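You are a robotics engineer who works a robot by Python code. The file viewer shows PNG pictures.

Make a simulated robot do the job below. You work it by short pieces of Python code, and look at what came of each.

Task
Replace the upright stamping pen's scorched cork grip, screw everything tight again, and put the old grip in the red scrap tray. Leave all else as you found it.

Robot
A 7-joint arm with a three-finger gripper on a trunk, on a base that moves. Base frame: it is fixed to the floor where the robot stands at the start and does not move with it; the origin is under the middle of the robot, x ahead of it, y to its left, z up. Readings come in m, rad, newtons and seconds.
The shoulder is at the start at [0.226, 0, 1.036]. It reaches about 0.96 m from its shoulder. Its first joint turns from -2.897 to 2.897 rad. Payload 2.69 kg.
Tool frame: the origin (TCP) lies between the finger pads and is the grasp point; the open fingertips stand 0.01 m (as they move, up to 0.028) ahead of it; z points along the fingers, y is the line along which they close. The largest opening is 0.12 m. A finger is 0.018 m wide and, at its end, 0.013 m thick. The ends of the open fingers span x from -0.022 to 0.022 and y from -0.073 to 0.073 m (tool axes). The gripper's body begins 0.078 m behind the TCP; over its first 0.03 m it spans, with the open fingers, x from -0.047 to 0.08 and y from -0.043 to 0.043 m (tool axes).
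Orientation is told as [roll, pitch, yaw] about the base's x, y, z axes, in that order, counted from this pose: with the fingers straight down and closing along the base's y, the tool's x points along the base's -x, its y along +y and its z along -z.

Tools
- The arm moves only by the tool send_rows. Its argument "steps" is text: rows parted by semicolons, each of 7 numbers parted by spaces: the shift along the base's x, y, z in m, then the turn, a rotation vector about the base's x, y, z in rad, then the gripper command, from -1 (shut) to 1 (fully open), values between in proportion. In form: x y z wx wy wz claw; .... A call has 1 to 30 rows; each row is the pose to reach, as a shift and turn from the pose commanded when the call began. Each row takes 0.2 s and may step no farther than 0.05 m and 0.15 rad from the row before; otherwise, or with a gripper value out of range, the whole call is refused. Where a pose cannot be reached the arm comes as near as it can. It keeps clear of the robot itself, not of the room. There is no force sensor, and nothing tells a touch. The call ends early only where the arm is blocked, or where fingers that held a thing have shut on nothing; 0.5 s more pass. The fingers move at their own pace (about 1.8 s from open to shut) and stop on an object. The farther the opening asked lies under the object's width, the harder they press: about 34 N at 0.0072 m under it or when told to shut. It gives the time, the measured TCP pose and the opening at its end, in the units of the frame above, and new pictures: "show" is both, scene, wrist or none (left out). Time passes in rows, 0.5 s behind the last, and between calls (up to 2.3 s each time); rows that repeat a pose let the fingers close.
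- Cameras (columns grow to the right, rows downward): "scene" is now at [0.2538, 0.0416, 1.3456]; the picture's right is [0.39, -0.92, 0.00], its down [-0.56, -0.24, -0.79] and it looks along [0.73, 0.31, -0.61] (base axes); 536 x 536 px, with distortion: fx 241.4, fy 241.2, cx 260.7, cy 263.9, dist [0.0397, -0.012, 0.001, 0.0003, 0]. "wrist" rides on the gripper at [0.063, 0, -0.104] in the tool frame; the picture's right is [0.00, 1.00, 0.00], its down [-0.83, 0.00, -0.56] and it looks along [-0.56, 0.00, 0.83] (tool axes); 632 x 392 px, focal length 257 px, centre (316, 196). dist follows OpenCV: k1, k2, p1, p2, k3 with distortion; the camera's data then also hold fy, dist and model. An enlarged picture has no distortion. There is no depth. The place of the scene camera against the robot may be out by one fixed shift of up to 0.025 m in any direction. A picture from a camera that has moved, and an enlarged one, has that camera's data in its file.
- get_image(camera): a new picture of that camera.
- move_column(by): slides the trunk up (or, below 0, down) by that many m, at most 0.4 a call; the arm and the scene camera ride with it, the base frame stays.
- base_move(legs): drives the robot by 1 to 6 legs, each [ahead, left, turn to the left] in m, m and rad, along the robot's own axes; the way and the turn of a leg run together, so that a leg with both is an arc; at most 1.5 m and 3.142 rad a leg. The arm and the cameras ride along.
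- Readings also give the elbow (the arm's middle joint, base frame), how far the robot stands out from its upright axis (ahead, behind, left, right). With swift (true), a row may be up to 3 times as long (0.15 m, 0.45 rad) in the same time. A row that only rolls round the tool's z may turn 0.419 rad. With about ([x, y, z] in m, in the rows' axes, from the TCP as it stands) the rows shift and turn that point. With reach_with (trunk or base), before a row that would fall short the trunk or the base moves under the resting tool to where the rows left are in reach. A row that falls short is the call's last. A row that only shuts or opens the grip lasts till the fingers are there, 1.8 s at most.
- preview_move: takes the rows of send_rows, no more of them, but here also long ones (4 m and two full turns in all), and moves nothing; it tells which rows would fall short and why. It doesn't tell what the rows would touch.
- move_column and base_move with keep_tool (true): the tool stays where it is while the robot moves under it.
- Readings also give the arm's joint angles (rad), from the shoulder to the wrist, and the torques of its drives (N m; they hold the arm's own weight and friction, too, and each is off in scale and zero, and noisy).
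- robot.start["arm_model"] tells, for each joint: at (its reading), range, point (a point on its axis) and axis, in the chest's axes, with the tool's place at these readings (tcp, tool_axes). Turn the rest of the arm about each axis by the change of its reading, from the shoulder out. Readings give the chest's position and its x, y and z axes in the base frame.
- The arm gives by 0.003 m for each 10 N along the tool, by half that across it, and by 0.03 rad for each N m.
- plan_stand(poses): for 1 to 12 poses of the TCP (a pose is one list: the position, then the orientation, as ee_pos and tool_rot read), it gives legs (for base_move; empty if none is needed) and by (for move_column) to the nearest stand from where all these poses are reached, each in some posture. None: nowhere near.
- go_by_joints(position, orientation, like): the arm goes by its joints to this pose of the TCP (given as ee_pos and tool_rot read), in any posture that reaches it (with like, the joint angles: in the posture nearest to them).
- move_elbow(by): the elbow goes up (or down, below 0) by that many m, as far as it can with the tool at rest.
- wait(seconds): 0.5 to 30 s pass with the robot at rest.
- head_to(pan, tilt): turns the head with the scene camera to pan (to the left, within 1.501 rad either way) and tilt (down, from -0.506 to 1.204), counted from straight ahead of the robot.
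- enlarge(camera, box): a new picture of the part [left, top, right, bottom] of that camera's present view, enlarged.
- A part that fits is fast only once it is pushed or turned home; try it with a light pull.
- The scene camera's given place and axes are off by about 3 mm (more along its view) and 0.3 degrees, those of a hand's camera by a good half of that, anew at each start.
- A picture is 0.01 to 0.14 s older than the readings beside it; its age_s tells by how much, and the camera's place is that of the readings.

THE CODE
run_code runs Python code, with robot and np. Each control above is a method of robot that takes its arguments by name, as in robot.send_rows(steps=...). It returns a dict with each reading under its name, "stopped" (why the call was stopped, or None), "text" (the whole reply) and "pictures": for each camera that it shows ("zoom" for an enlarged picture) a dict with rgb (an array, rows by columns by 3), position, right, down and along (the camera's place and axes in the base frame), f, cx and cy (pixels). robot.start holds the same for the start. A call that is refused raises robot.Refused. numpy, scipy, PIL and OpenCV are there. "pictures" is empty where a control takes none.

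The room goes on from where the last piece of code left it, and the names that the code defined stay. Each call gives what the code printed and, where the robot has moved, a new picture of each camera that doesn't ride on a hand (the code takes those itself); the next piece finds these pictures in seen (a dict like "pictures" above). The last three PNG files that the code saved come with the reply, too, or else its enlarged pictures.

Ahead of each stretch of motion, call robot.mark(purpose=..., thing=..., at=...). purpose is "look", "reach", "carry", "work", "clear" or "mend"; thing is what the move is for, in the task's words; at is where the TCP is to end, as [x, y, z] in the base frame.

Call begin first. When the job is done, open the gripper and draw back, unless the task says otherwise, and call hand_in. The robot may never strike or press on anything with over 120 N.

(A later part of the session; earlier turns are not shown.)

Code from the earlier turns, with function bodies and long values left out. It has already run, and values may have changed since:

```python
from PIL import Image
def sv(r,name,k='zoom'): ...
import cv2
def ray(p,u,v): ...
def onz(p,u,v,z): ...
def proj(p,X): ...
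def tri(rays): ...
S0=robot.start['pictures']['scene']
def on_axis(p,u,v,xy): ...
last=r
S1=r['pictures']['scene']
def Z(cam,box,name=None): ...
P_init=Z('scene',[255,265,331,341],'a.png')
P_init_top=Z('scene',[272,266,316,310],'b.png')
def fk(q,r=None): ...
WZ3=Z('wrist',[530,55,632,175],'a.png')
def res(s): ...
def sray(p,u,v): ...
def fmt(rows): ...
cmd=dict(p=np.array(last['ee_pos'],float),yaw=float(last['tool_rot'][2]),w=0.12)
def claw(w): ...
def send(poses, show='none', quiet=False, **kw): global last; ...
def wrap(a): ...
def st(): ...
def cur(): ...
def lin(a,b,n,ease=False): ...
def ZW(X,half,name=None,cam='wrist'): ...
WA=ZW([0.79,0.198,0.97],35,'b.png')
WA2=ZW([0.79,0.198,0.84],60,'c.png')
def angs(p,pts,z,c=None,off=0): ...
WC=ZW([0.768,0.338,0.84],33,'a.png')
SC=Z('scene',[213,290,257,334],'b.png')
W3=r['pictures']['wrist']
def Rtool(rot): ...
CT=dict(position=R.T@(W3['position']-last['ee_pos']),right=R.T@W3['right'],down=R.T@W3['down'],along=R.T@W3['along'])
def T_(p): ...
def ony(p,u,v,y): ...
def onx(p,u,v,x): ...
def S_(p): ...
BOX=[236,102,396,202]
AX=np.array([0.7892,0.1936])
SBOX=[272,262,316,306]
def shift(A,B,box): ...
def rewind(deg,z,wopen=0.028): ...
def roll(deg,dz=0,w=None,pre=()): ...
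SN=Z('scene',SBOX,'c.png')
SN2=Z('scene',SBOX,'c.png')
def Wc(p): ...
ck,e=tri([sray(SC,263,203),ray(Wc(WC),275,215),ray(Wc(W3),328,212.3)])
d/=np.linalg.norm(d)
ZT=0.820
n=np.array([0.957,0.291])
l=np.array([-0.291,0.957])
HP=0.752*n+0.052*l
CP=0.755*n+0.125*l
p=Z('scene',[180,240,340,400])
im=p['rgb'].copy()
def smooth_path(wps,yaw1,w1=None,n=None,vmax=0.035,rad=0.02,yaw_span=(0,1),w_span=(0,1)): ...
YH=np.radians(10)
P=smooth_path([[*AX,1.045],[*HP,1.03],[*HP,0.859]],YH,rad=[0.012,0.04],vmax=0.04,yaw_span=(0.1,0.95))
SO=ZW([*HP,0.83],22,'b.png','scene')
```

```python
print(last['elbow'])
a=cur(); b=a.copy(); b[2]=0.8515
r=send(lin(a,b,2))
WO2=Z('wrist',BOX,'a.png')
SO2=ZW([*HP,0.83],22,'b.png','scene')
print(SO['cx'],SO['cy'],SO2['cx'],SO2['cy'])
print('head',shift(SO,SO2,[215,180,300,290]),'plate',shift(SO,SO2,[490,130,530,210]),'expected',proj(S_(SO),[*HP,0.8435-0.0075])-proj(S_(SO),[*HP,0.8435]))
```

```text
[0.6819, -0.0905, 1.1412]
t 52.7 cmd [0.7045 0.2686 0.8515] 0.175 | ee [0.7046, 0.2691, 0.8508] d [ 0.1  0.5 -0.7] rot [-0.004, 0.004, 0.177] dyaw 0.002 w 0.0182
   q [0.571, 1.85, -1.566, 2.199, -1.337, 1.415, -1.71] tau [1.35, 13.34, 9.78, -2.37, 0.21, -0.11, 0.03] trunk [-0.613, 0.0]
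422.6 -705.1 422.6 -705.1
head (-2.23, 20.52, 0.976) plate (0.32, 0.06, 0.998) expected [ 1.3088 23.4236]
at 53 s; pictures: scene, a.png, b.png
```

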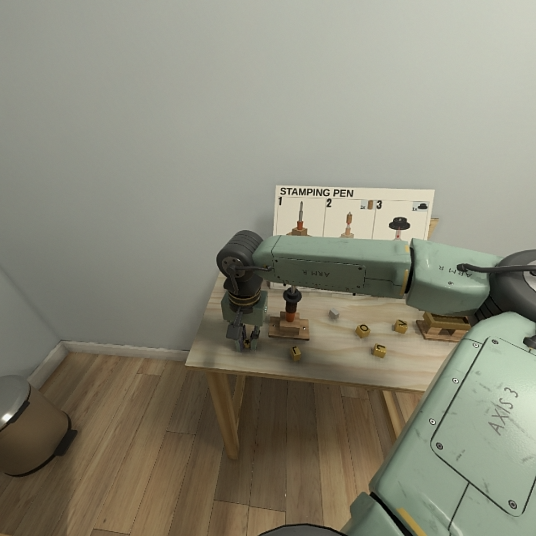

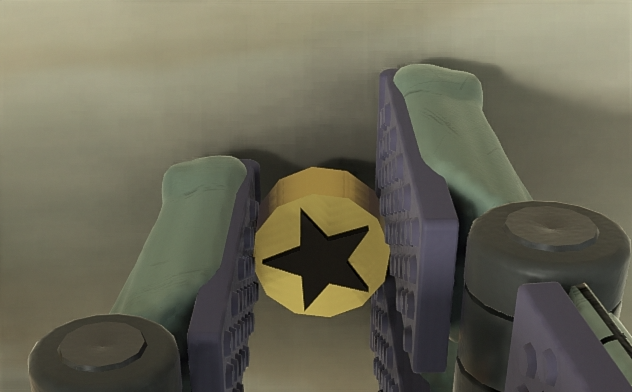

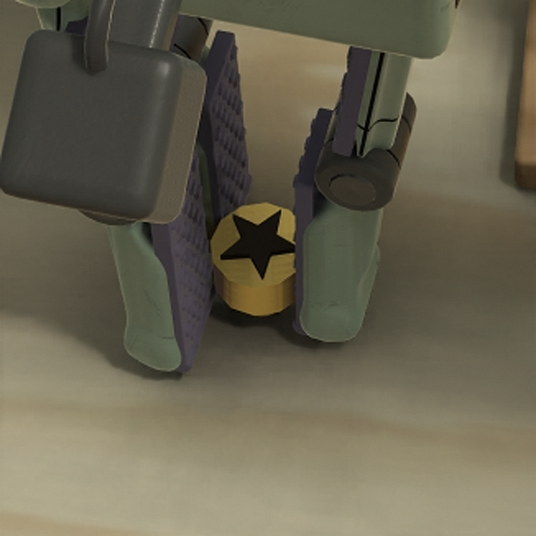

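```python
a=cur(); b=a.copy(); b[2]=0.8498
r=send([b])
SO3=ZW([*HP,0.83],22,'b.png','scene')
print('head',shift(SO2,SO3,[215,200,300,310]),'plate',shift(SO2,SO3,[490,130,530,210]))
```

```text
t 53.1 cmd [0.7045 0.2686 0.8498] 0.175 | ee [0.7053, 0.2687, 0.8516] d [0.8 0.1 1.8] rot [-0.004, 0.002, 0.177] dyaw 0.002 w 0.0182
   q [0.571, 1.848, -1.567, 2.199, -1.34, 1.414, -1.709] tau [1.24, 12.19, 8.94, -2.59, 0.05, -0.24, 0.01] trunk [-0.613, 0.0]
head (2.01, 2.54, 0.995) plate (-0.46, -0.04, 0.997)
at 53 s; pictures: scene, b.png
```

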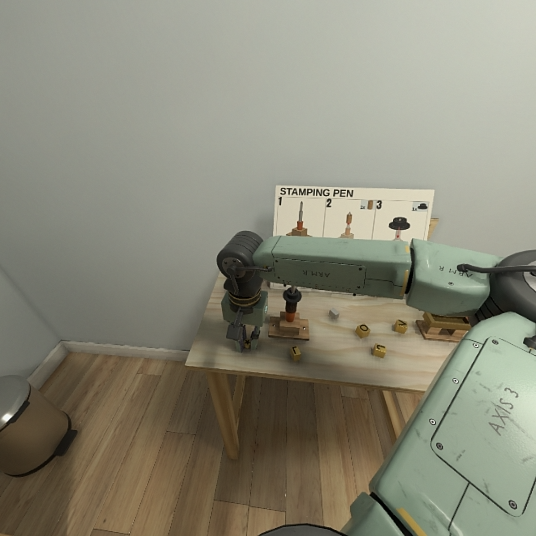

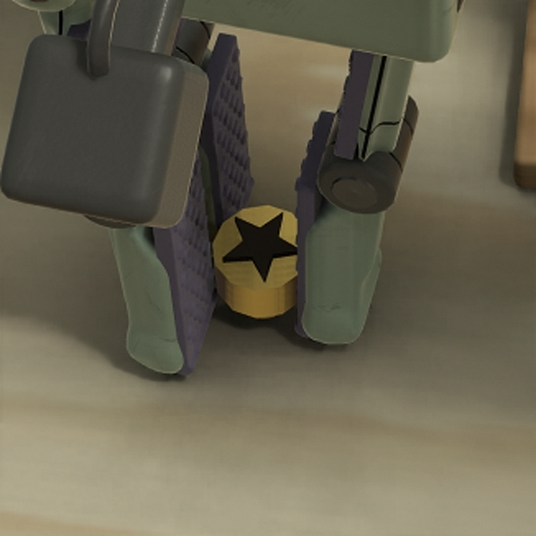

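```python
robot.mark(purpose='clear',thing='star head of the stamping pen',at=[HP[0],HP[1],0.9])
HEAD_CMD=cur()
a=cur(); a[4]=0.036
r=send([a])
WP=Z('wrist',BOX,'a.png')
SO4=ZW([*HP,0.83],22,'b.png','scene')
print(angs(S_(P_init_top),[(316,282),(327,306),(321,331),(292,352),(250,358),(210,347),(185,323),(179,297),(193,272),(222,258)],0.9527,c=onz(S_(P_init_top),253,307,0.9527)))
Image.fromarray((255*(np.clip(WA['rgb'][0:290,220:510]/110,0,1))).astype(np.uint8)).resize((870,870),Image.BICUBIC).save('c.png')
```

```text
t 53.9 cmd [0.7045 0.2686 0.8498] 0.175 | ee [0.7041, 0.2675, 0.8493] d [-0.4 -1.1 -0.5] rot [-0.004, 0.002, 0.177] dyaw 0.002 w 0.0366
   q [0.571, 1.848, -1.569, 2.201, -1.342, 1.412, -1.709] tau [1.45, 12.87, 9.84, -2.68, 0.17, -0.09, 0.02] trunk [-0.613, 0.0]
(array([0.7897, 0.195 , 0.9527]), array([ -38.9171,  -65.9203,  -95.0012, -130.3221, -165.3392,  162.3176,
        130.9334,  101.8534,   70.6386,   41.6948]), array([0.0138, 0.0134, 0.0131, 0.0128, 0.013 , 0.0134, 0.0133, 0.0134,
       0.0136, 0.0136]))
at 54 s; pictures: scene, a.png, b.png, c.png
```

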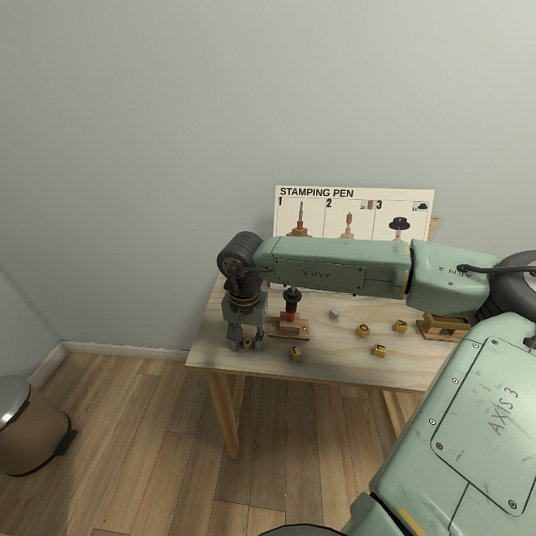

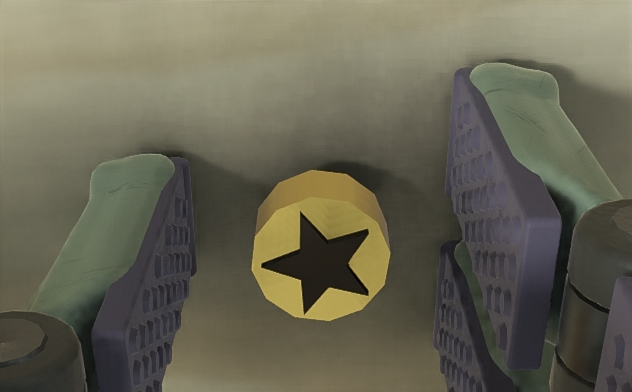

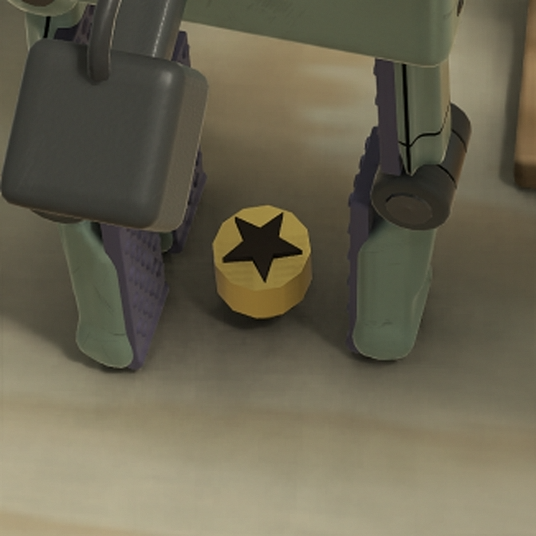

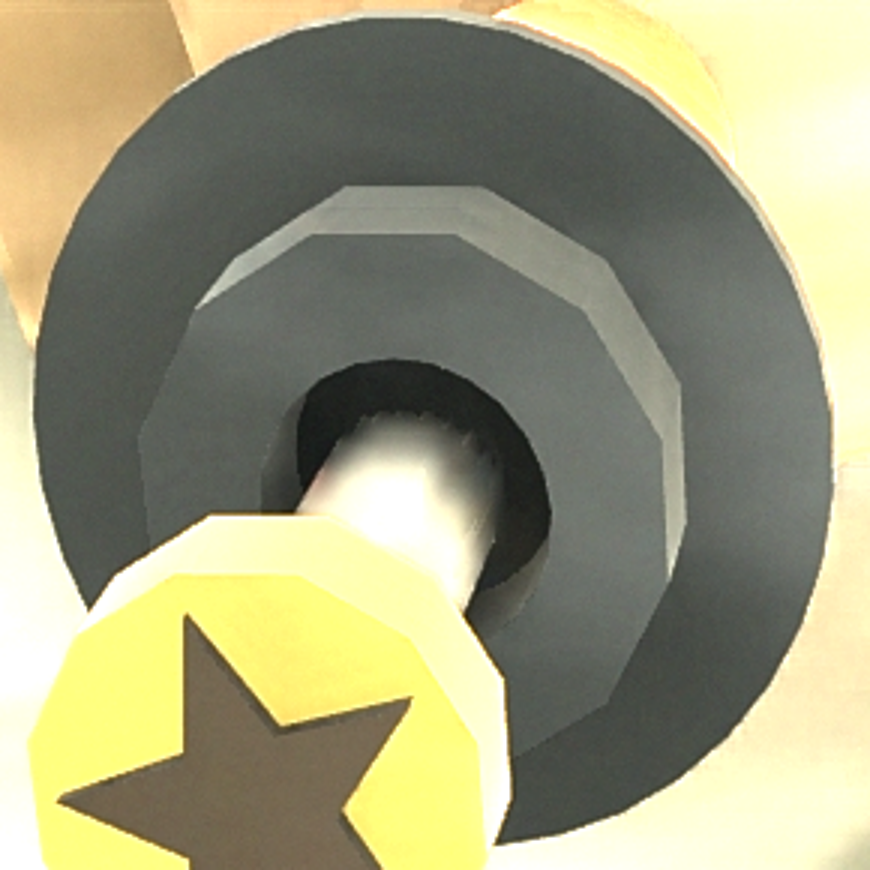

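```python
robot.mark(purpose='reach',thing='black collar of the stamping pen',at=[AX[0],AX[1],0.972])
YC=np.radians(2.4)
AX2=np.array([0.7892,0.1945])
P=smooth_path([[*HP,1.04],[*AX2,1.04],[*AX2,0.9722]],YC,0.040,rad=[0.05,0.025],vmax=0.045)
r=send(P)
WQ=Z('wrist',BOX,'a.png')
SQ=Z('scene',[272,266,316,310],'b.png')
```

```text
t 56.7 cmd [0.7892 0.1945 0.9722] 0.042 | ee [0.7913, 0.1947, 0.9718] d [ 2.1  0.2 -0.4] rot [0.0, 0.001, 0.039] dyaw -0.003 w 0.0398
   q [0.716, 1.819, -1.288, 1.929, -1.234, 1.74, -1.906] tau [1.51, 14.39, 10.23, -2.85, 0.1, -0.22, 0.05] trunk [-0.613, 0.0]
at 57 s; pictures: scene, a.png, b.png
```

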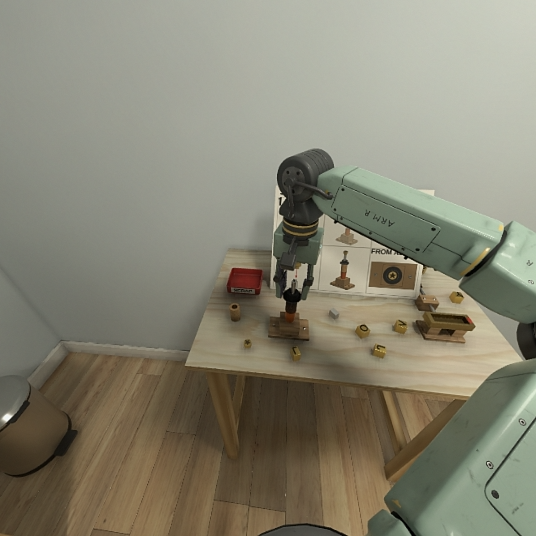

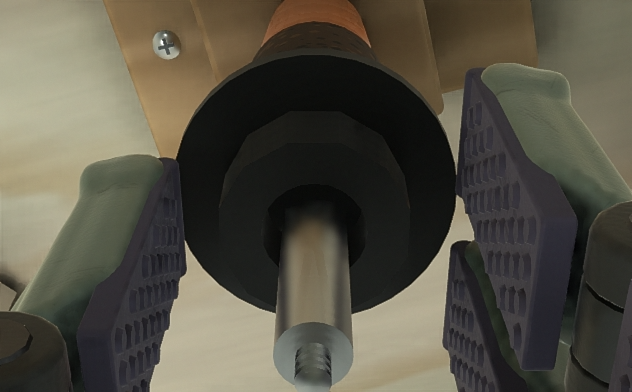

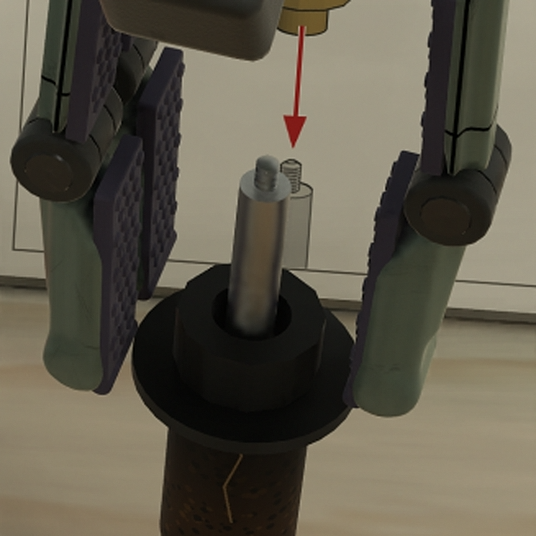

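```python
WQ2=Z('wrist',[236,130,396,230])
def bright(p,name,k=110,crop=None,sc=2):
    im=p['rgb'].astype(float)
    if crop: im=im[crop[1]:crop[3],crop[0]:crop[2]]
    im=(255*np.clip(im/k,0,1)**0.8).astype(np.uint8)
    Image.fromarray(im).resize((im.shape[1]*sc,im.shape[0]*sc),Image.BICUBIC).save(name)
bright(WQ2,'a.png',150)
for nme,(u,v,z) in dict(bore=(315,231,0.019),shaft=(313,353,-0.0117)).items(): print(nme,onz(T_(WQ),u,v,z))
for z in (0.029,0.031,0.033): print(z,[onz(T_(WQ),u,v,z) for u,v in [(316,62),(177,190),(456,190)]])
print('stud tip',on_axis(S_(SQ),267,162-4,[0.7897,0.195])[0],'shoulder',on_axis(S_(SQ),264.5,185-4,[0.7897,0.195])[0])
```

```text
bore [ 0.0017 -0.0005  0.019 ]
shaft [ 0.0017 -0.0007 -0.0117]
0.029 [array([ 0.0217, -0.0004,  0.029 ]), array([ 0.0033, -0.0203,  0.029 ]), array([0.0034, 0.0198, 0.029 ])]
0.031 [array([ 0.0211, -0.0004,  0.031 ]), array([ 0.0024, -0.0206,  0.031 ]), array([0.0025, 0.0201, 0.031 ])]
0.033 [array([ 0.0205, -0.0004,  0.033 ]), array([ 0.0015, -0.0209,  0.033 ]), array([0.0016, 0.0204, 0.033 ])]
stud tip [0.7896 0.1955 0.9899] shoulder [0.7896 0.1955 0.9846]
at 57 s; pictures: a.png
```

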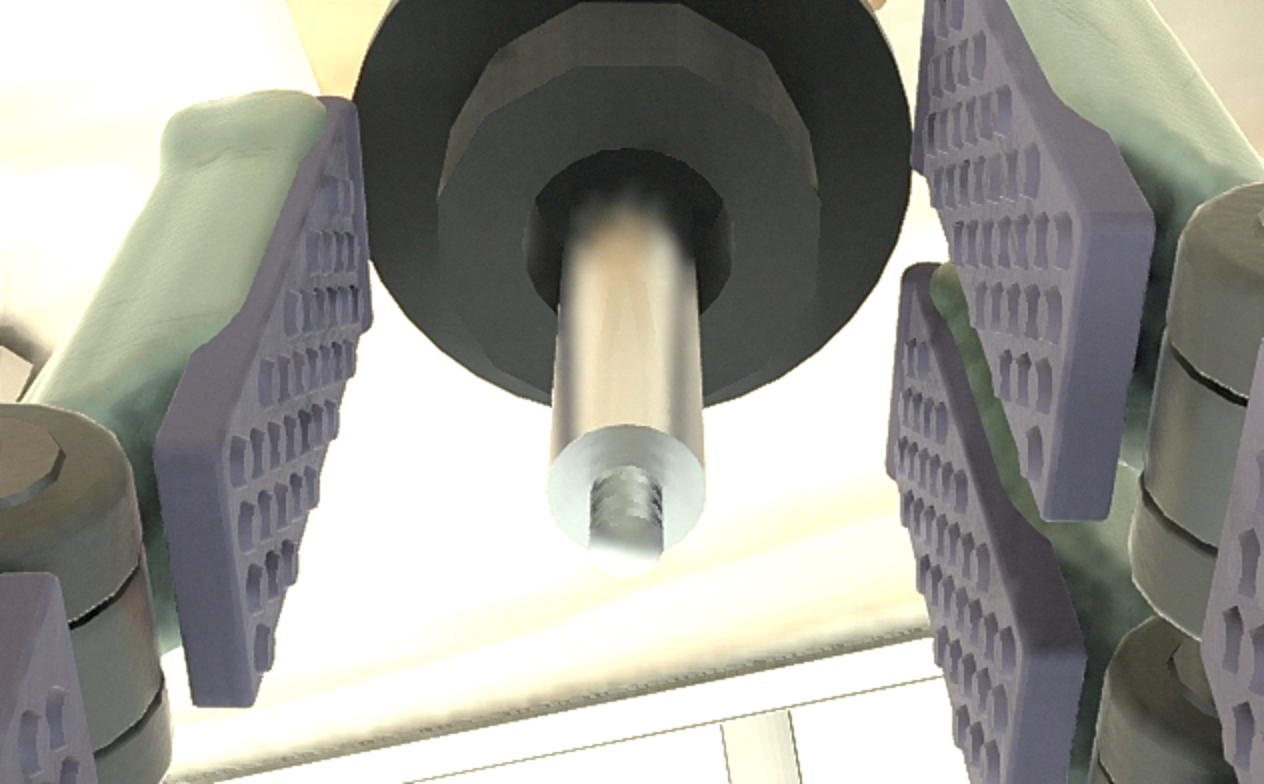

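```python
a=cur(); b=a+np.array([-0.0015,-0.0008,-0.0008,0,-0.006]); c=b.copy(); c[4]=0
r=send([b,c])
COL_CMD=cur()
WR=Z('wrist',BOX,'a.png'); SR=Z('scene',[272,266,316,310])
robot.mark(purpose='work',thing='black collar of the stamping pen',at=[c[0],c[1],1.04])
d=c.copy(); d[2]+=0.0035
r=send([d])
SR2=Z('scene',[272,266,316,310],'b.png')
print('collar',shift(SR,SR2,[140,340,340,450]),'stud',shift(SR,SR2,[235,150,292,215]))
```

```text
t 57.6 cmd [0.7877 0.1937 0.9714] 0.042 | ee [0.7893, 0.1945, 0.9707] d [ 1.6  0.8 -0.7] rot [0.0, -0.001, 0.041] dyaw -0.001 w 0.0255
   q [0.723, 1.819, -1.285, 1.939, -1.232, 1.738, -1.904] tau [1.69, 14.0, 9.83, -3.16, 0.25, 0.12, 0.1] trunk [-0.613, 0.0]
t 58.0 cmd [0.7877 0.1937 0.9749] 0.042 | ee [0.7893, 0.1944, 0.9707] d [ 1.6  0.7 -4.2] rot [0.0, -0.001, 0.041] dyaw -0.001 w 0.0256
   q [0.723, 1.82, -1.283, 1.939, -1.23, 1.74, -1.902] tau [1.02, 15.67, 13.02, -3.21, 0.84, 0.05, 0.11] trunk [-0.613, 0.0]
collar (-0.07, -0.32, 0.999) stud (-0.04, -0.86, 0.998)
at 58 s; pictures: scene, a.png, b.png
```

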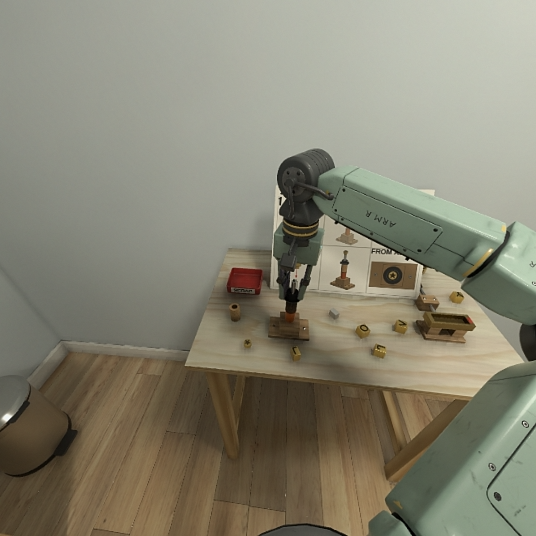

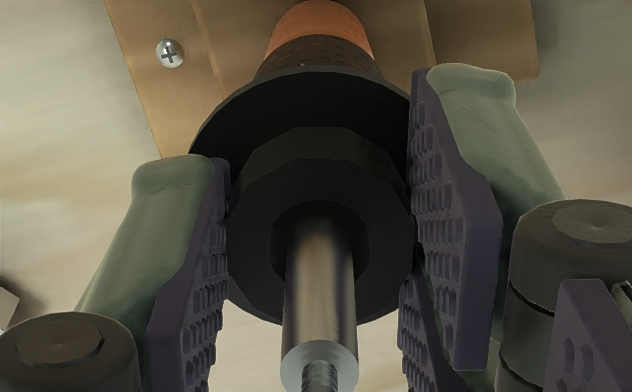

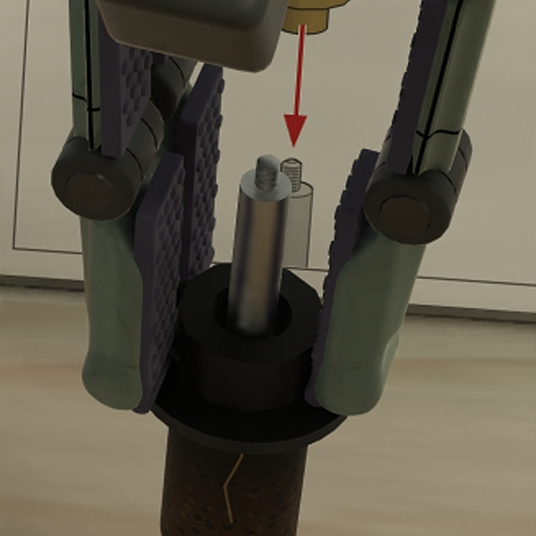

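```python
a=cur(); a[2]=0.9718
b=a.copy(); b[3]=np.radians(56); b[2]+=0.0002
r=send([a]+lin(a,b,4))
WS=Z('wrist',BOX,'a.png'); SS=Z('scene',[272,266,316,310],'b.png')
print(shift(WR,WS,[275,320,365,375]))
```

```text
t 59.6 cmd [0.7877 0.1937 0.972 ] 0.977 | ee [0.7895, 0.1943, 0.9709] d [ 1.8  0.6 -1.1] rot [0.0, -0.003, 0.976] dyaw -0.001 w 0.0256
   q [0.709, 1.773, -1.251, 1.939, -1.262, 1.784, -2.82] tau [0.11, 13.8, 10.11, -1.89, 1.03, -0.12, -0.03] trunk [-0.613, 0.0]
(-0.29, 0.44, 0.791)
at 60 s; pictures: scene, a.png, b.png
```

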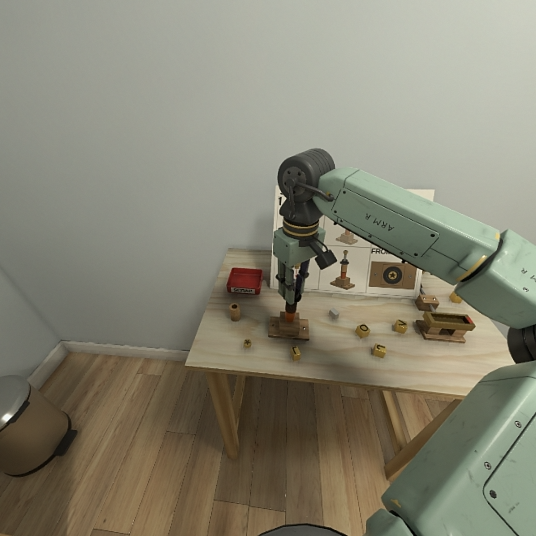

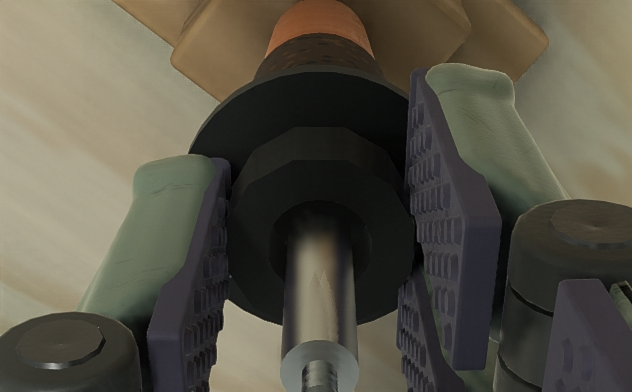

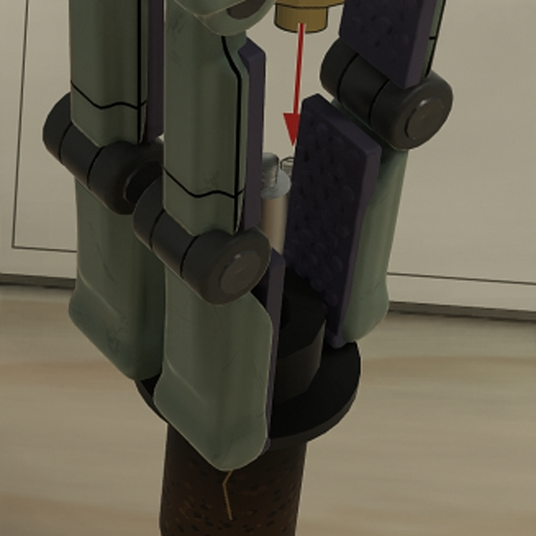

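```python
a=cur(); a[4]=0.036
b=a.copy(); b[3]=np.radians(-274); b[:3]=[0.7884,0.1938,0.9716]
send([a]+lin(a,b,15))
WT=Z('wrist',BOX,'a.png')
print('shaft shift',shift(WR,WT,[275,320,365,375]))
roll(330,dz=0.004,w=0)
WU=Z('wrist',BOX,'b.png'); SU=Z('scene',[272,266,316,310],'c.png')
print('finger',shift(SS,SU,[70,290,160,380]),'board',shift(SS,SU,[0,200,60,270]),'shaft in wrist',shift(WS,WU,[275,320,365,375]))
```

```text
t 63.6 cmd [0.7884 0.1938 0.9716] -4.782 | ee [0.7884, 0.1944, 0.9715] d [ 0.   0.6 -0.1] rot [-0.001, -0.001, 1.499] dyaw -0.002 w 0.0354
   q [0.761, 1.976, -1.379, 1.941, -1.127, 1.592, 2.866] tau [1.31, 13.4, 9.65, -4.38, 0.0, -0.08, -0.05] trunk [-0.613, 0.0]
shaft shift (-10.65, -3.31, 0.384)
t 67.9 cmd [0.7884 0.1938 0.9756] 0.977 | ee [0.7899, 0.195, 0.9729] d [ 1.5  1.2 -2.7] rot [-0.002, 0.0, 0.977] dyaw -0.000 w 0.0259
   q [0.707, 1.782, -1.255, 1.936, -1.257, 1.782, -2.826] tau [1.1, 16.07, 12.67, -3.18, 0.61, 0.12, -0.06] trunk [-0.613, 0.0]
finger (-1.67, -6.17, 0.996) board (0.0, -0.78, 0.989) shaft in wrist (-0.72, -7.8, 0.87)
at 68 s; pictures: scene, a.png, b.png, c.png
```

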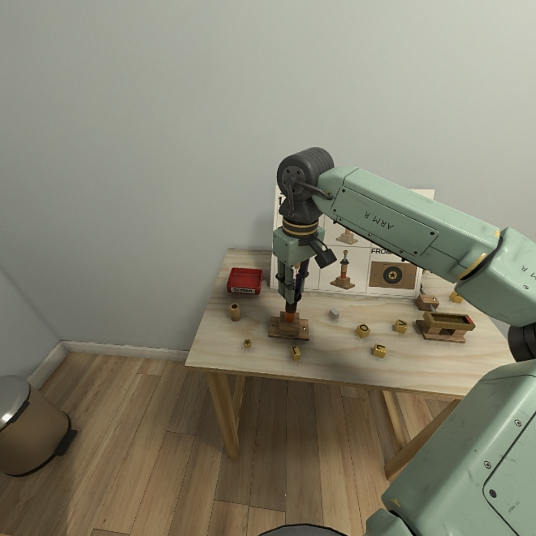

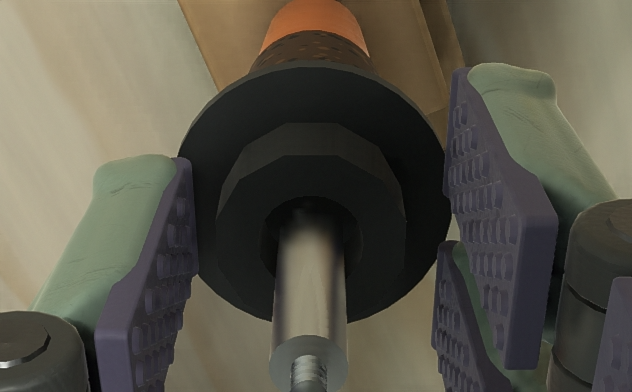

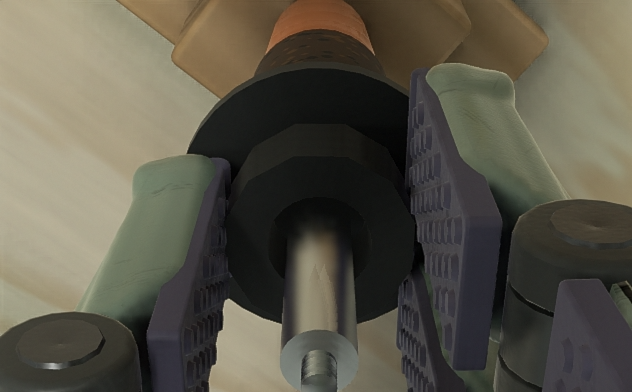

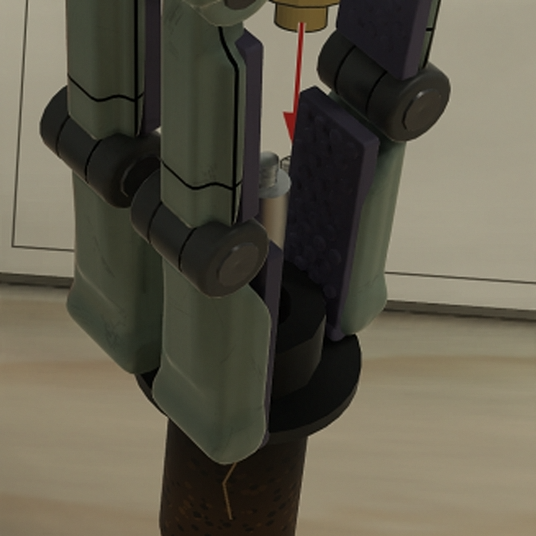

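```python
print('flange',shift(SS,SU,[275,330,370,450]))
def stroke_out(z,dz,wopen):
    rewind(-330,z,wopen)
    roll(330,dz=dz,w=0)
stroke_out(0.9728,0.0045,0.036)
WU2=Z('wrist',BOX,'b.png'); SU2=Z('scene',[272,266,316,310],'c.png')
print('finger',shift(SU,SU2,[70,290,160,380]),'board',shift(SU,SU2,[0,200,60,270]),'flange',shift(SU,SU2,[275,330,370,450]))
```

```text
flange (0.71, -6.2, 0.997)
t 72.0 cmd [0.7884 0.1938 0.9728] -4.782 | ee [0.7886, 0.196, 0.973] d [0.2 2.2 0.2] rot [-0.003, 0.003, 1.499] dyaw -0.002 w 0.0359
   q [0.764, 2.002, -1.395, 1.937, -1.11, 1.571, 2.854] tau [2.04, 12.65, 9.92, -4.81, 0.26, 0.08, -0.05] trunk [-0.613, 0.0]
t 76.4 cmd [0.7884 0.1938 0.9773] 0.977 | ee [0.7905, 0.1951, 0.9731] d [ 2.1  1.3 -4.2] rot [-0.005, -0.003, 0.979] dyaw 0.002 w 0.0261
   q [0.712, 1.798, -1.262, 1.937, -1.248, 1.768, -2.833] tau [0.96, 16.72, 14.26, -4.19, 0.51, 0.35, -0.02] trunk [-0.613, 0.0]
finger (2.49, -2.45, 0.997) board (1.22, -0.58, 0.978) flange (2.47, -4.82, 0.997)
at 76 s; pictures: scene, b.png, c.png
```

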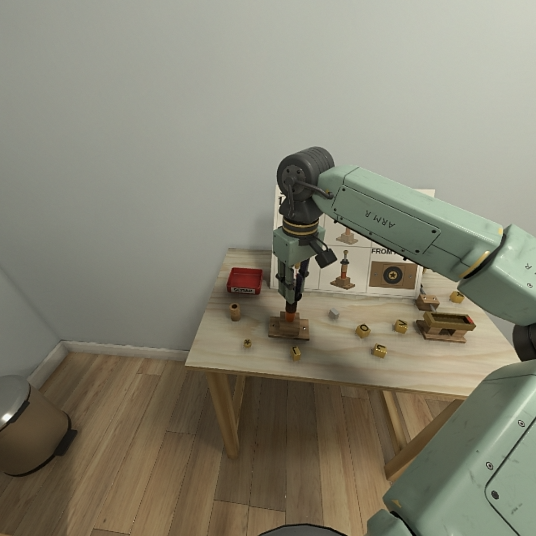

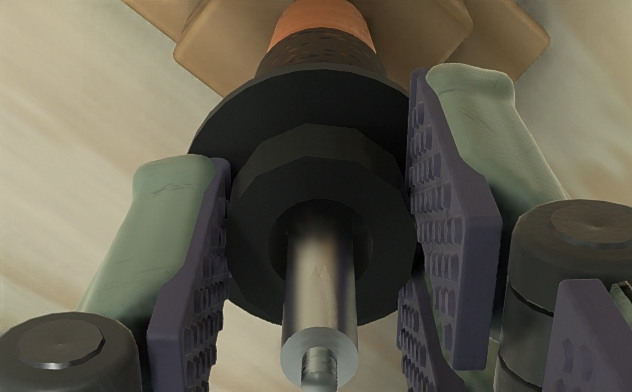

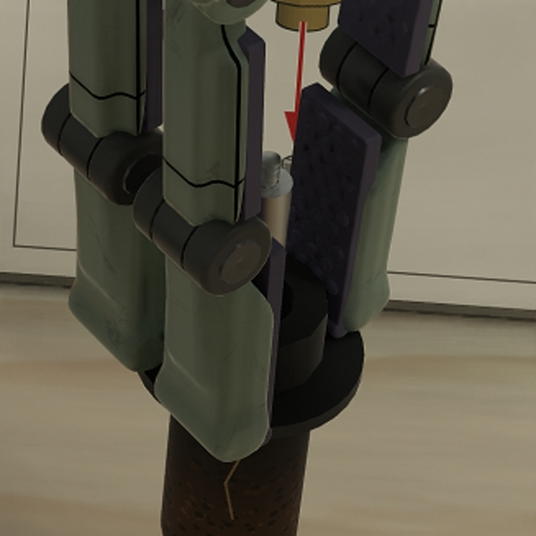

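```python
def strip(ps,crop,name,k=90,sc=2):
    im=np.hstack([p['rgb'][crop[1]:crop[3],crop[0]:crop[2]] for p in ps])
    bright({'rgb':im},name,k,None,sc)
strip([WS,WT,WU,WU2],[200,60,440,340],'a.png',80)
```

```text
at 76 s; pictures: a.png
```

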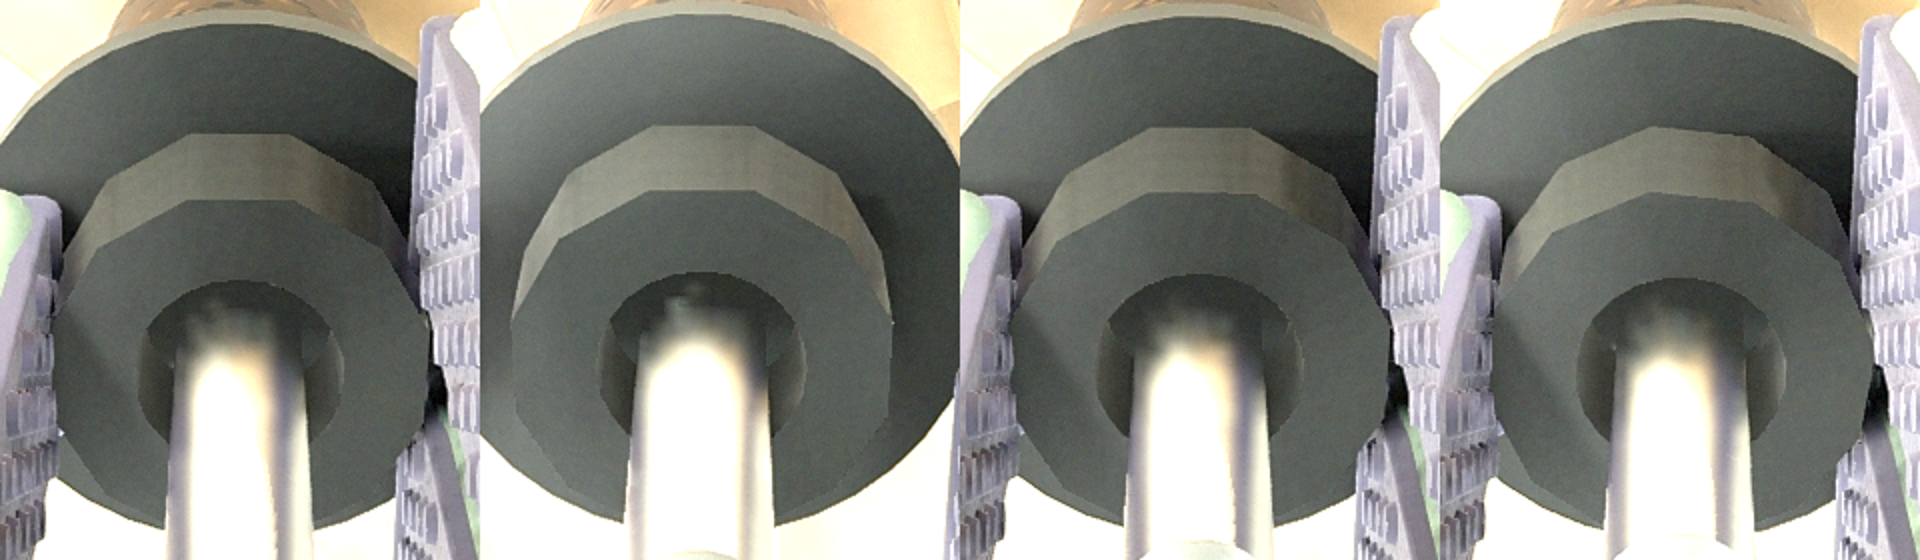

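```python
rewind(-333,0.9738,0.036); roll(333,dz=0.0042,w=0)
WU3=Z('wrist',BOX,'b.png'); SU3=Z('scene',[272,266,316,310],'c.png')
print('finger',shift(SU2,SU3,[70,290,160,380]),'board',shift(SU2,SU3,[0,200,60,270]),'flange',shift(SU2,SU3,[275,330,370,450]))
```

```text
t 80.4 cmd [0.7884 0.1938 0.9738] -4.835 | ee [0.7885, 0.1941, 0.9739] d [0.1 0.3 0.1] rot [-0.002, -0.001, 1.443] dyaw -0.006 w 0.0358
   q [0.768, 2.014, -1.4, 1.937, -1.1, 1.56, 2.904] tau [1.34, 13.34, 9.54, -4.72, 0.19, -0.11, -0.02] trunk [-0.613, 0.0]
t 84.7 cmd [0.7884 0.1938 0.978 ] 0.977 | ee [0.7894, 0.1938, 0.9738] d [ 1.   0.  -4.2] rot [-0.004, 0.001, 0.979] dyaw 0.002 w 0.0261
   q [0.71, 1.796, -1.26, 1.936, -1.248, 1.773, -2.829] tau [-0.1, 16.34, 12.92, -3.07, 1.0, -0.09, -0.03] trunk [-0.613, 0.0]
finger (-0.77, -2.47, 0.998) board (0.0, 2.26, 0.947) flange (-0.86, -2.06, 0.999)
at 85 s; pictures: scene, b.png, c.png
```

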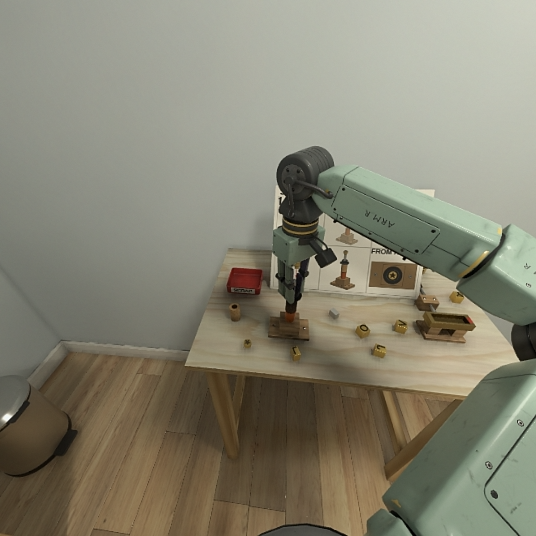

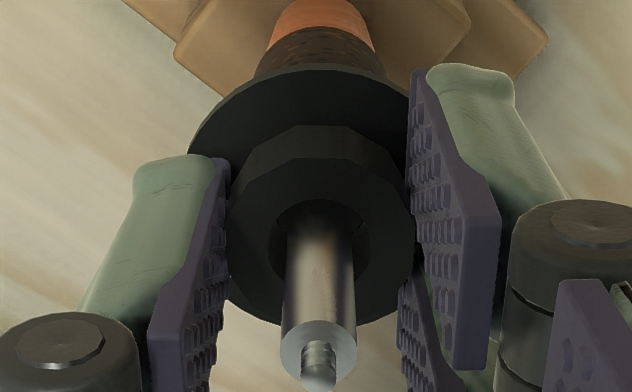

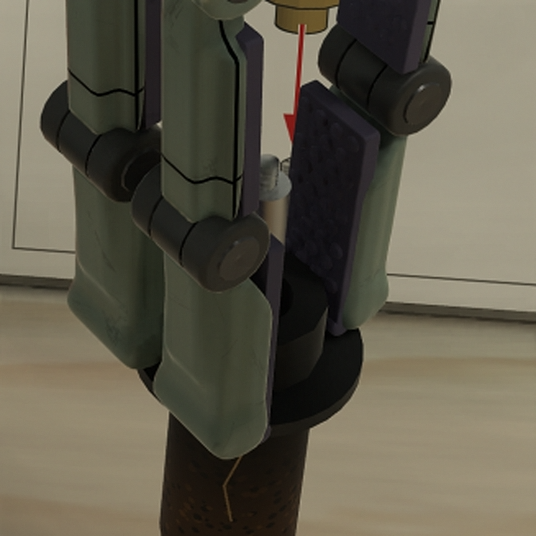

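```python
rewind(-333,0.9748,0.036); roll(333,dz=0.004,w=0)
WU4=Z('wrist',BOX,'b.png'); SU4=Z('scene',[272,266,316,310],'c.png')
print('finger',shift(SU3,SU4,[70,290,160,380]),'board',shift(SU3,SU4,[0,200,60,270]),'flange',shift(SU3,SU4,[275,330,370,450]))
```

```text
t 88.7 cmd [0.7884 0.1938 0.9748] -4.835 | ee [0.7875, 0.1943, 0.976] d [-0.9  0.5  1.2] rot [-0.004, 0.003, 1.445] dyaw -0.004 w 0.036
   q [0.759, 1.97, -1.367, 1.934, -1.129, 1.606, 2.918] tau [0.91, 12.57, 9.6, -4.51, 0.06, -0.06, -0.01] trunk [-0.613, 0.0]
t 93.0 cmd [0.7884 0.1938 0.9788] 0.977 | ee [0.7902, 0.1941, 0.9793] d [1.8 0.3 0.5] rot [0.001, -0.002, 0.973] dyaw -0.004 w 0.0259
   q [0.698, 1.758, -1.225, 1.932, -1.265, 1.817, -2.813] tau [0.57, 15.23, 9.67, -3.04, 0.02, -0.03, -0.05] trunk [-0.613, 0.0]
finger (0.59, -10.67, 0.993) board (0.0, -0.52, 0.967) flange (0.01, -11.66, 0.992)
at 93 s; pictures: scene, b.png, c.png
```

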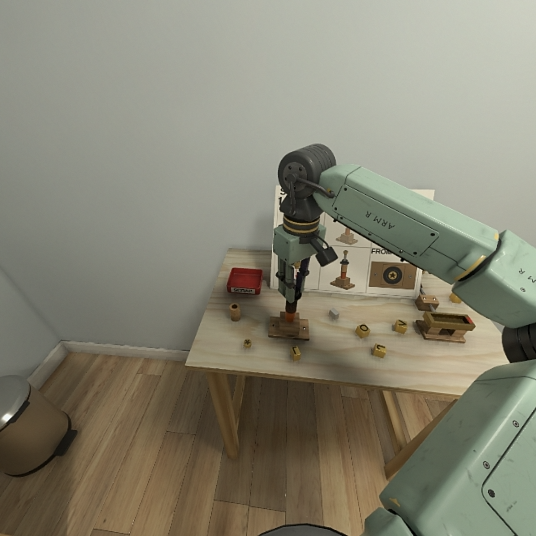

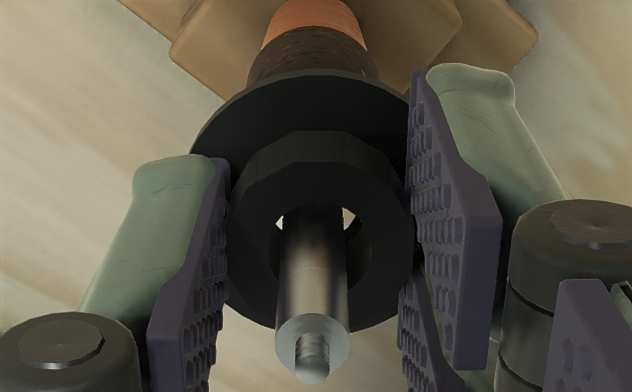

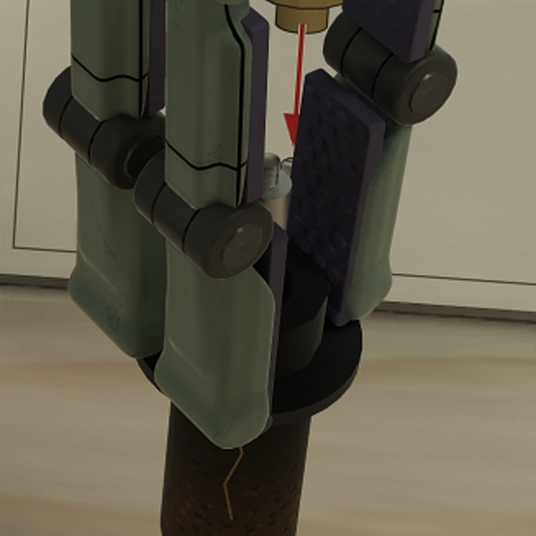

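```python
robot.mark(purpose='carry',thing='black collar of the stamping pen',at=[CP[0],CP[1],0.851])
A0=np.array([0.7888,0.1938])
P=smooth_path([[*A0,1.058],[*CP,1.03],[*CP,0.857]],YH,rad=[0.025,0.06],vmax=0.042,yaw_span=(0.2,0.95))
b=P[-1].copy(); b[2]=0.8505
P+=lin(P[-1],b,2)
print(np.array(P)[:6])
r=send(P)
WV=Z('wrist',BOX,'a.png')
SV=ZW([*CP,0.83],22,'b.png','scene')
```

```text
[[0.7884 0.1938 0.9886 0.9774 0.    ]
 [0.7885 0.1938 1.0062 0.9774 0.    ]
 [0.7887 0.1938 1.0312 0.9621 0.    ]
 [0.7799 0.2064 1.0544 0.8856 0.    ]
 [0.7592 0.2357 1.0499 0.8092 0.    ]
 [0.7366 0.2678 1.0438 0.7327 0.    ]]
t 96.4 cmd [0.6862 0.3393 0.8505] 0.175 | ee [0.6876, 0.3392, 0.852] d [ 1.4 -0.1  1.5] rot [-0.001, -0.002, 0.17] dyaw -0.005 w 0.0259
   q [0.354, 1.819, -1.566, 2.112, -1.356, 1.449, -1.567] tau [1.69, 12.57, 8.21, -2.97, -0.06, -0.23, 0.0] trunk [-0.613, 0.0]
at 96 s; pictures: scene, a.png, b.png
```

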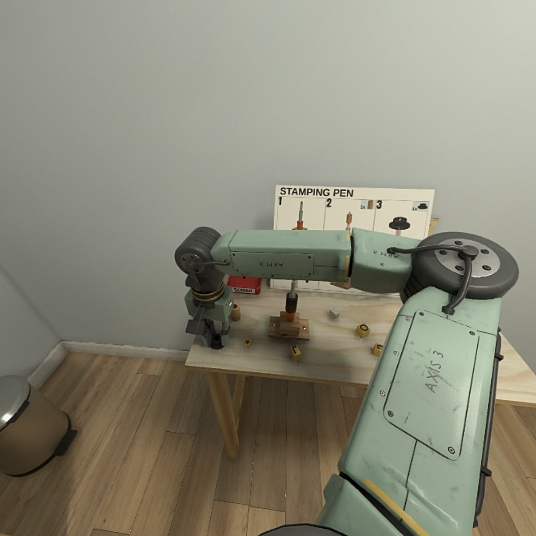

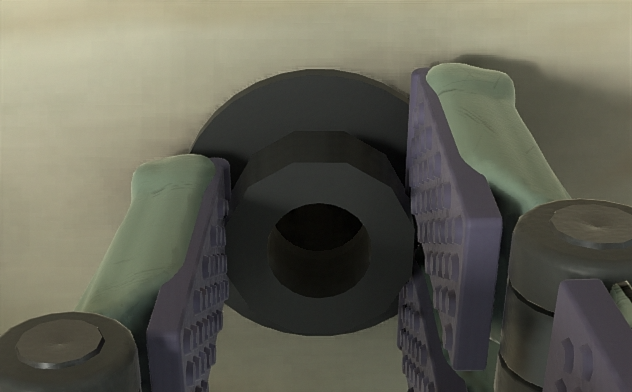

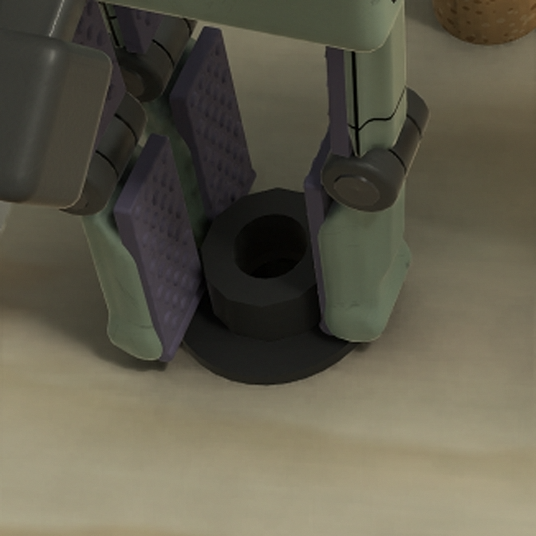

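```python
COLT_CMD=cur()
robot.mark(purpose='clear',thing='black collar of the stamping pen',at=[CP[0],CP[1],0.9])
a=cur(); a[4]=0.042
send([a])
WV2=Z('wrist',BOX)
print(shift(WV,WV2,[250,120,390,310]))
robot.mark(purpose='reach',thing='scorched cork grip',at=[0.788,0.194,0.946])
YT=np.radians(17)
A1=np.array([0.7879,0.1938])
P=smooth_path([[*CP,1.03],[*A1,1.05],[*A1,0.947]],YT,0.040,rad=[0.07,0.03],vmax=0.045)
r=send(P)
WX=Z('wrist',BOX,'a.png')
SX=Z('scene',[270,272,316,318],'b.png')
SY=Z('scene',[220,255,280,315],'c.png')
```

```text
t 97.2 cmd [0.6862 0.3393 0.8505] 0.175 | ee [0.6862, 0.3404, 0.8507] d [0.  1.1 0.2] rot [0.001, 0.0, 0.17] dyaw -0.005 w 0.0421
   q [0.353, 1.815, -1.567, 2.112, -1.358, 1.447, -1.567] tau [1.29, 13.6, 8.91, -2.16, 0.11, 0.04, 0.08] trunk [-0.613, 0.0]
(-21.21, 3.75, 0.967)
t 100.5 cmd [0.7879 0.1938 0.947 ] 0.297 | ee [0.7888, 0.1948, 0.9464] d [ 0.9  1.  -0.6] rot [-0.003, 0.004, 0.298] dyaw 0.001 w 0.039
   q [0.716, 1.765, -1.306, 1.967, -1.283, 1.738, -2.143] tau [1.04, 14.96, 10.63, -2.92, 0.27, -0.07, 0.08] trunk [-0.613, 0.0]
at 101 s; pictures: scene, a.png, b.png, c.png
```

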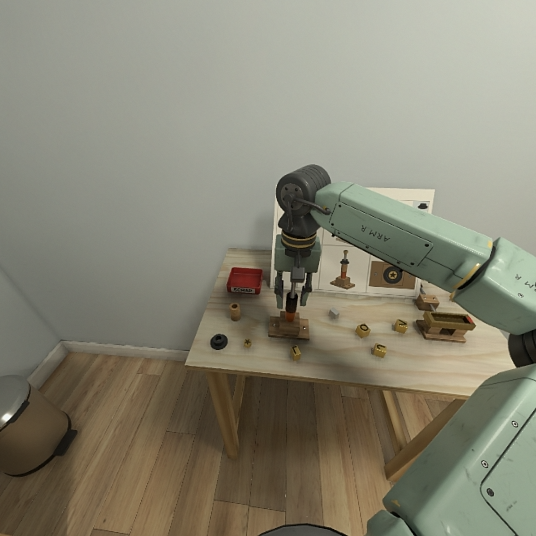

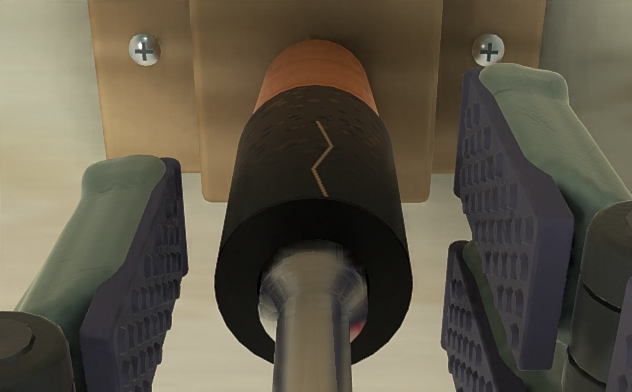

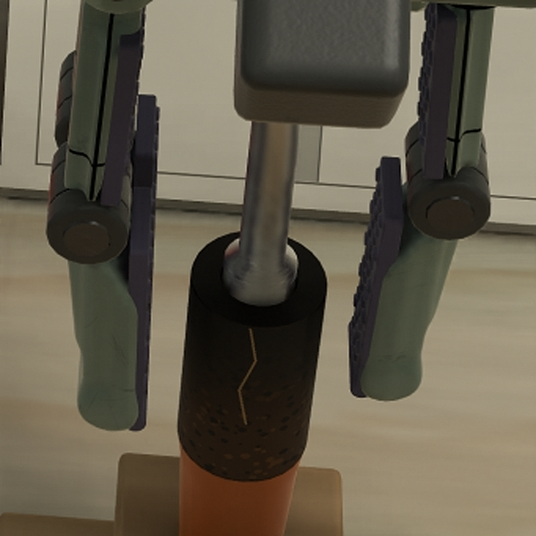

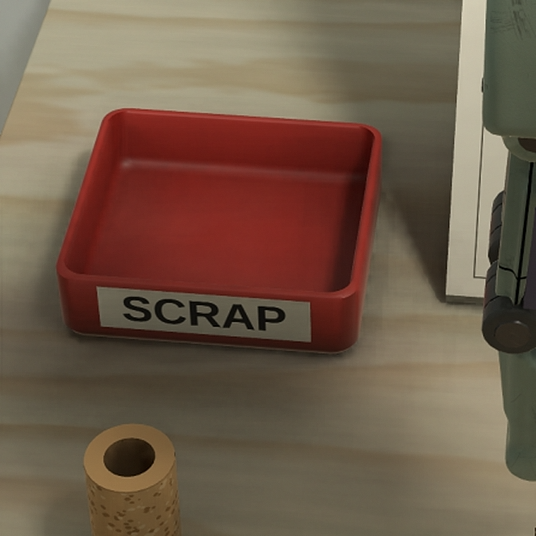

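```python
def circ_tool(p,pts,z):
    Q=np.array([onz(T_(p),u,v,z)[:2] for u,v in pts])
    A=np.c_[2*Q,np.ones(len(Q))]; s=np.linalg.lstsq(A,(Q**2).sum(1),rcond=None)[0]
    return s[:2],np.sqrt(s[2]+s[0]**2+s[1]**2)
for z in (0.006,0.008,0.010): print(z,circ_tool(WX,[(313,199),(215,280),(412,280),(272,363),(353,363)],z))
print('cork top z',on_axis(S_(SX),258.5,279-3,[0.7897,0.195])[0])
for u,v in [(55,275),(358,296),(384,126),(106,107)]:
    X=onz(S_(SY),u,v-3,0.845); print('rim',X,round(X[:2]@n,4),round(X[:2]@l,4))
for u,v in [(210,346),(446,302),(240,166)]:
    X=onz(S_(SY),u,v-3,0.82); print('foot',X,round(X[:2]@n,4),round(X[:2]@l,4))
X,e=tri([sray(S0,272,168),sray(S1,275,184)]); print('board TL',X,e,X[:2]@n,X[:2]@l)
print(last['elbow'])
```

```text
0.006 (array([-0.0001, -0.0007]), np.float64(0.0124280195252115))
0.008 (array([-0.0012, -0.0007]), np.float64(0.012650890414907683))
0.01 (array([-0.0023, -0.0007]), np.float64(0.012873761304603848))
cork top z [0.7896 0.1953 0.9386]
rim [0.8468 0.405  0.845 ] 0.9282 0.1412
rim [0.8762 0.3103 0.845 ] 0.9288 0.0419
rim [0.9601 0.336  0.845 ] 1.0166 0.0422
rim [0.9313 0.4318 0.845 ] 1.0169 0.1423
foot [0.8595 0.3563 0.82  ] 0.9262 0.0909
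foot [0.9095 0.2921 0.82  ] 0.9554 0.0149
foot [0.9469 0.3871 0.82  ] 1.0189 0.0949
board TL [1.1047 0.3568 1.0654] [0.0007475921619401618, 0.000747592161940232] 1.1610102553253006 0.02001524351410419
[0.6613, -0.1342, 1.1126]
at 101 s; pictures: none, as the robot has not moved
```

```python
def toolxy(dx,dy,yaw=None):
    y=cmd['yaw'] if yaw is None else yaw
    return (Rtool([0,0,y])@np.array([dx,dy,0]))[:2]
a=cur(); b=a.copy(); b[:2]+=toolxy(-0.001,-0.001); b[4]=0.034; c=b.copy(); c[4]=0.020
r=send([b,c]); CORK_CMD=cur()
WY=Z('wrist',BOX,'a.png'); SY1=Z('scene',[270,272,316,318])
robot.mark(purpose='work',thing='scorched cork grip',at=[c[0],c[1],1.06])
d=c.copy(); d[2]+=0.005
r=send([d])
SY2=Z('scene',[270,272,316,318],'b.png')
print('cork',shift(SY1,SY2,[200,320,300,440]))
```

```text
t 101.4 cmd [0.7891 0.1931 0.947 ] 0.297 | ee [0.7892, 0.1949, 0.947] d [0.1 1.8 0. ] rot [-0.003, 0.004, 0.298] dyaw 0.001 w 0.0248
   q [0.716, 1.765, -1.307, 1.962, -1.285, 1.738, -2.147] tau [1.04, 14.5, 9.95, -3.03, 0.18, -0.1, -0.02] trunk [-0.613, 0.0]
t 102.0 cmd [0.7891 0.1931 0.952 ] 0.297 | ee [0.7889, 0.1939, 0.9506] d [-0.2  0.8 -1.4] rot [-0.001, 0.004, 0.298] dyaw 0.001 w 0.0248
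   q [0.717, 1.77, -1.297, 1.957, -1.276, 1.745, -2.15] tau [2.17, 14.56, 10.0, -3.42, 0.03, 0.05, -0.01] trunk [-0.613, 0.0]
cork (6.23, -18.17, 0.986)
at 102 s; pictures: scene, a.png, b.png
```

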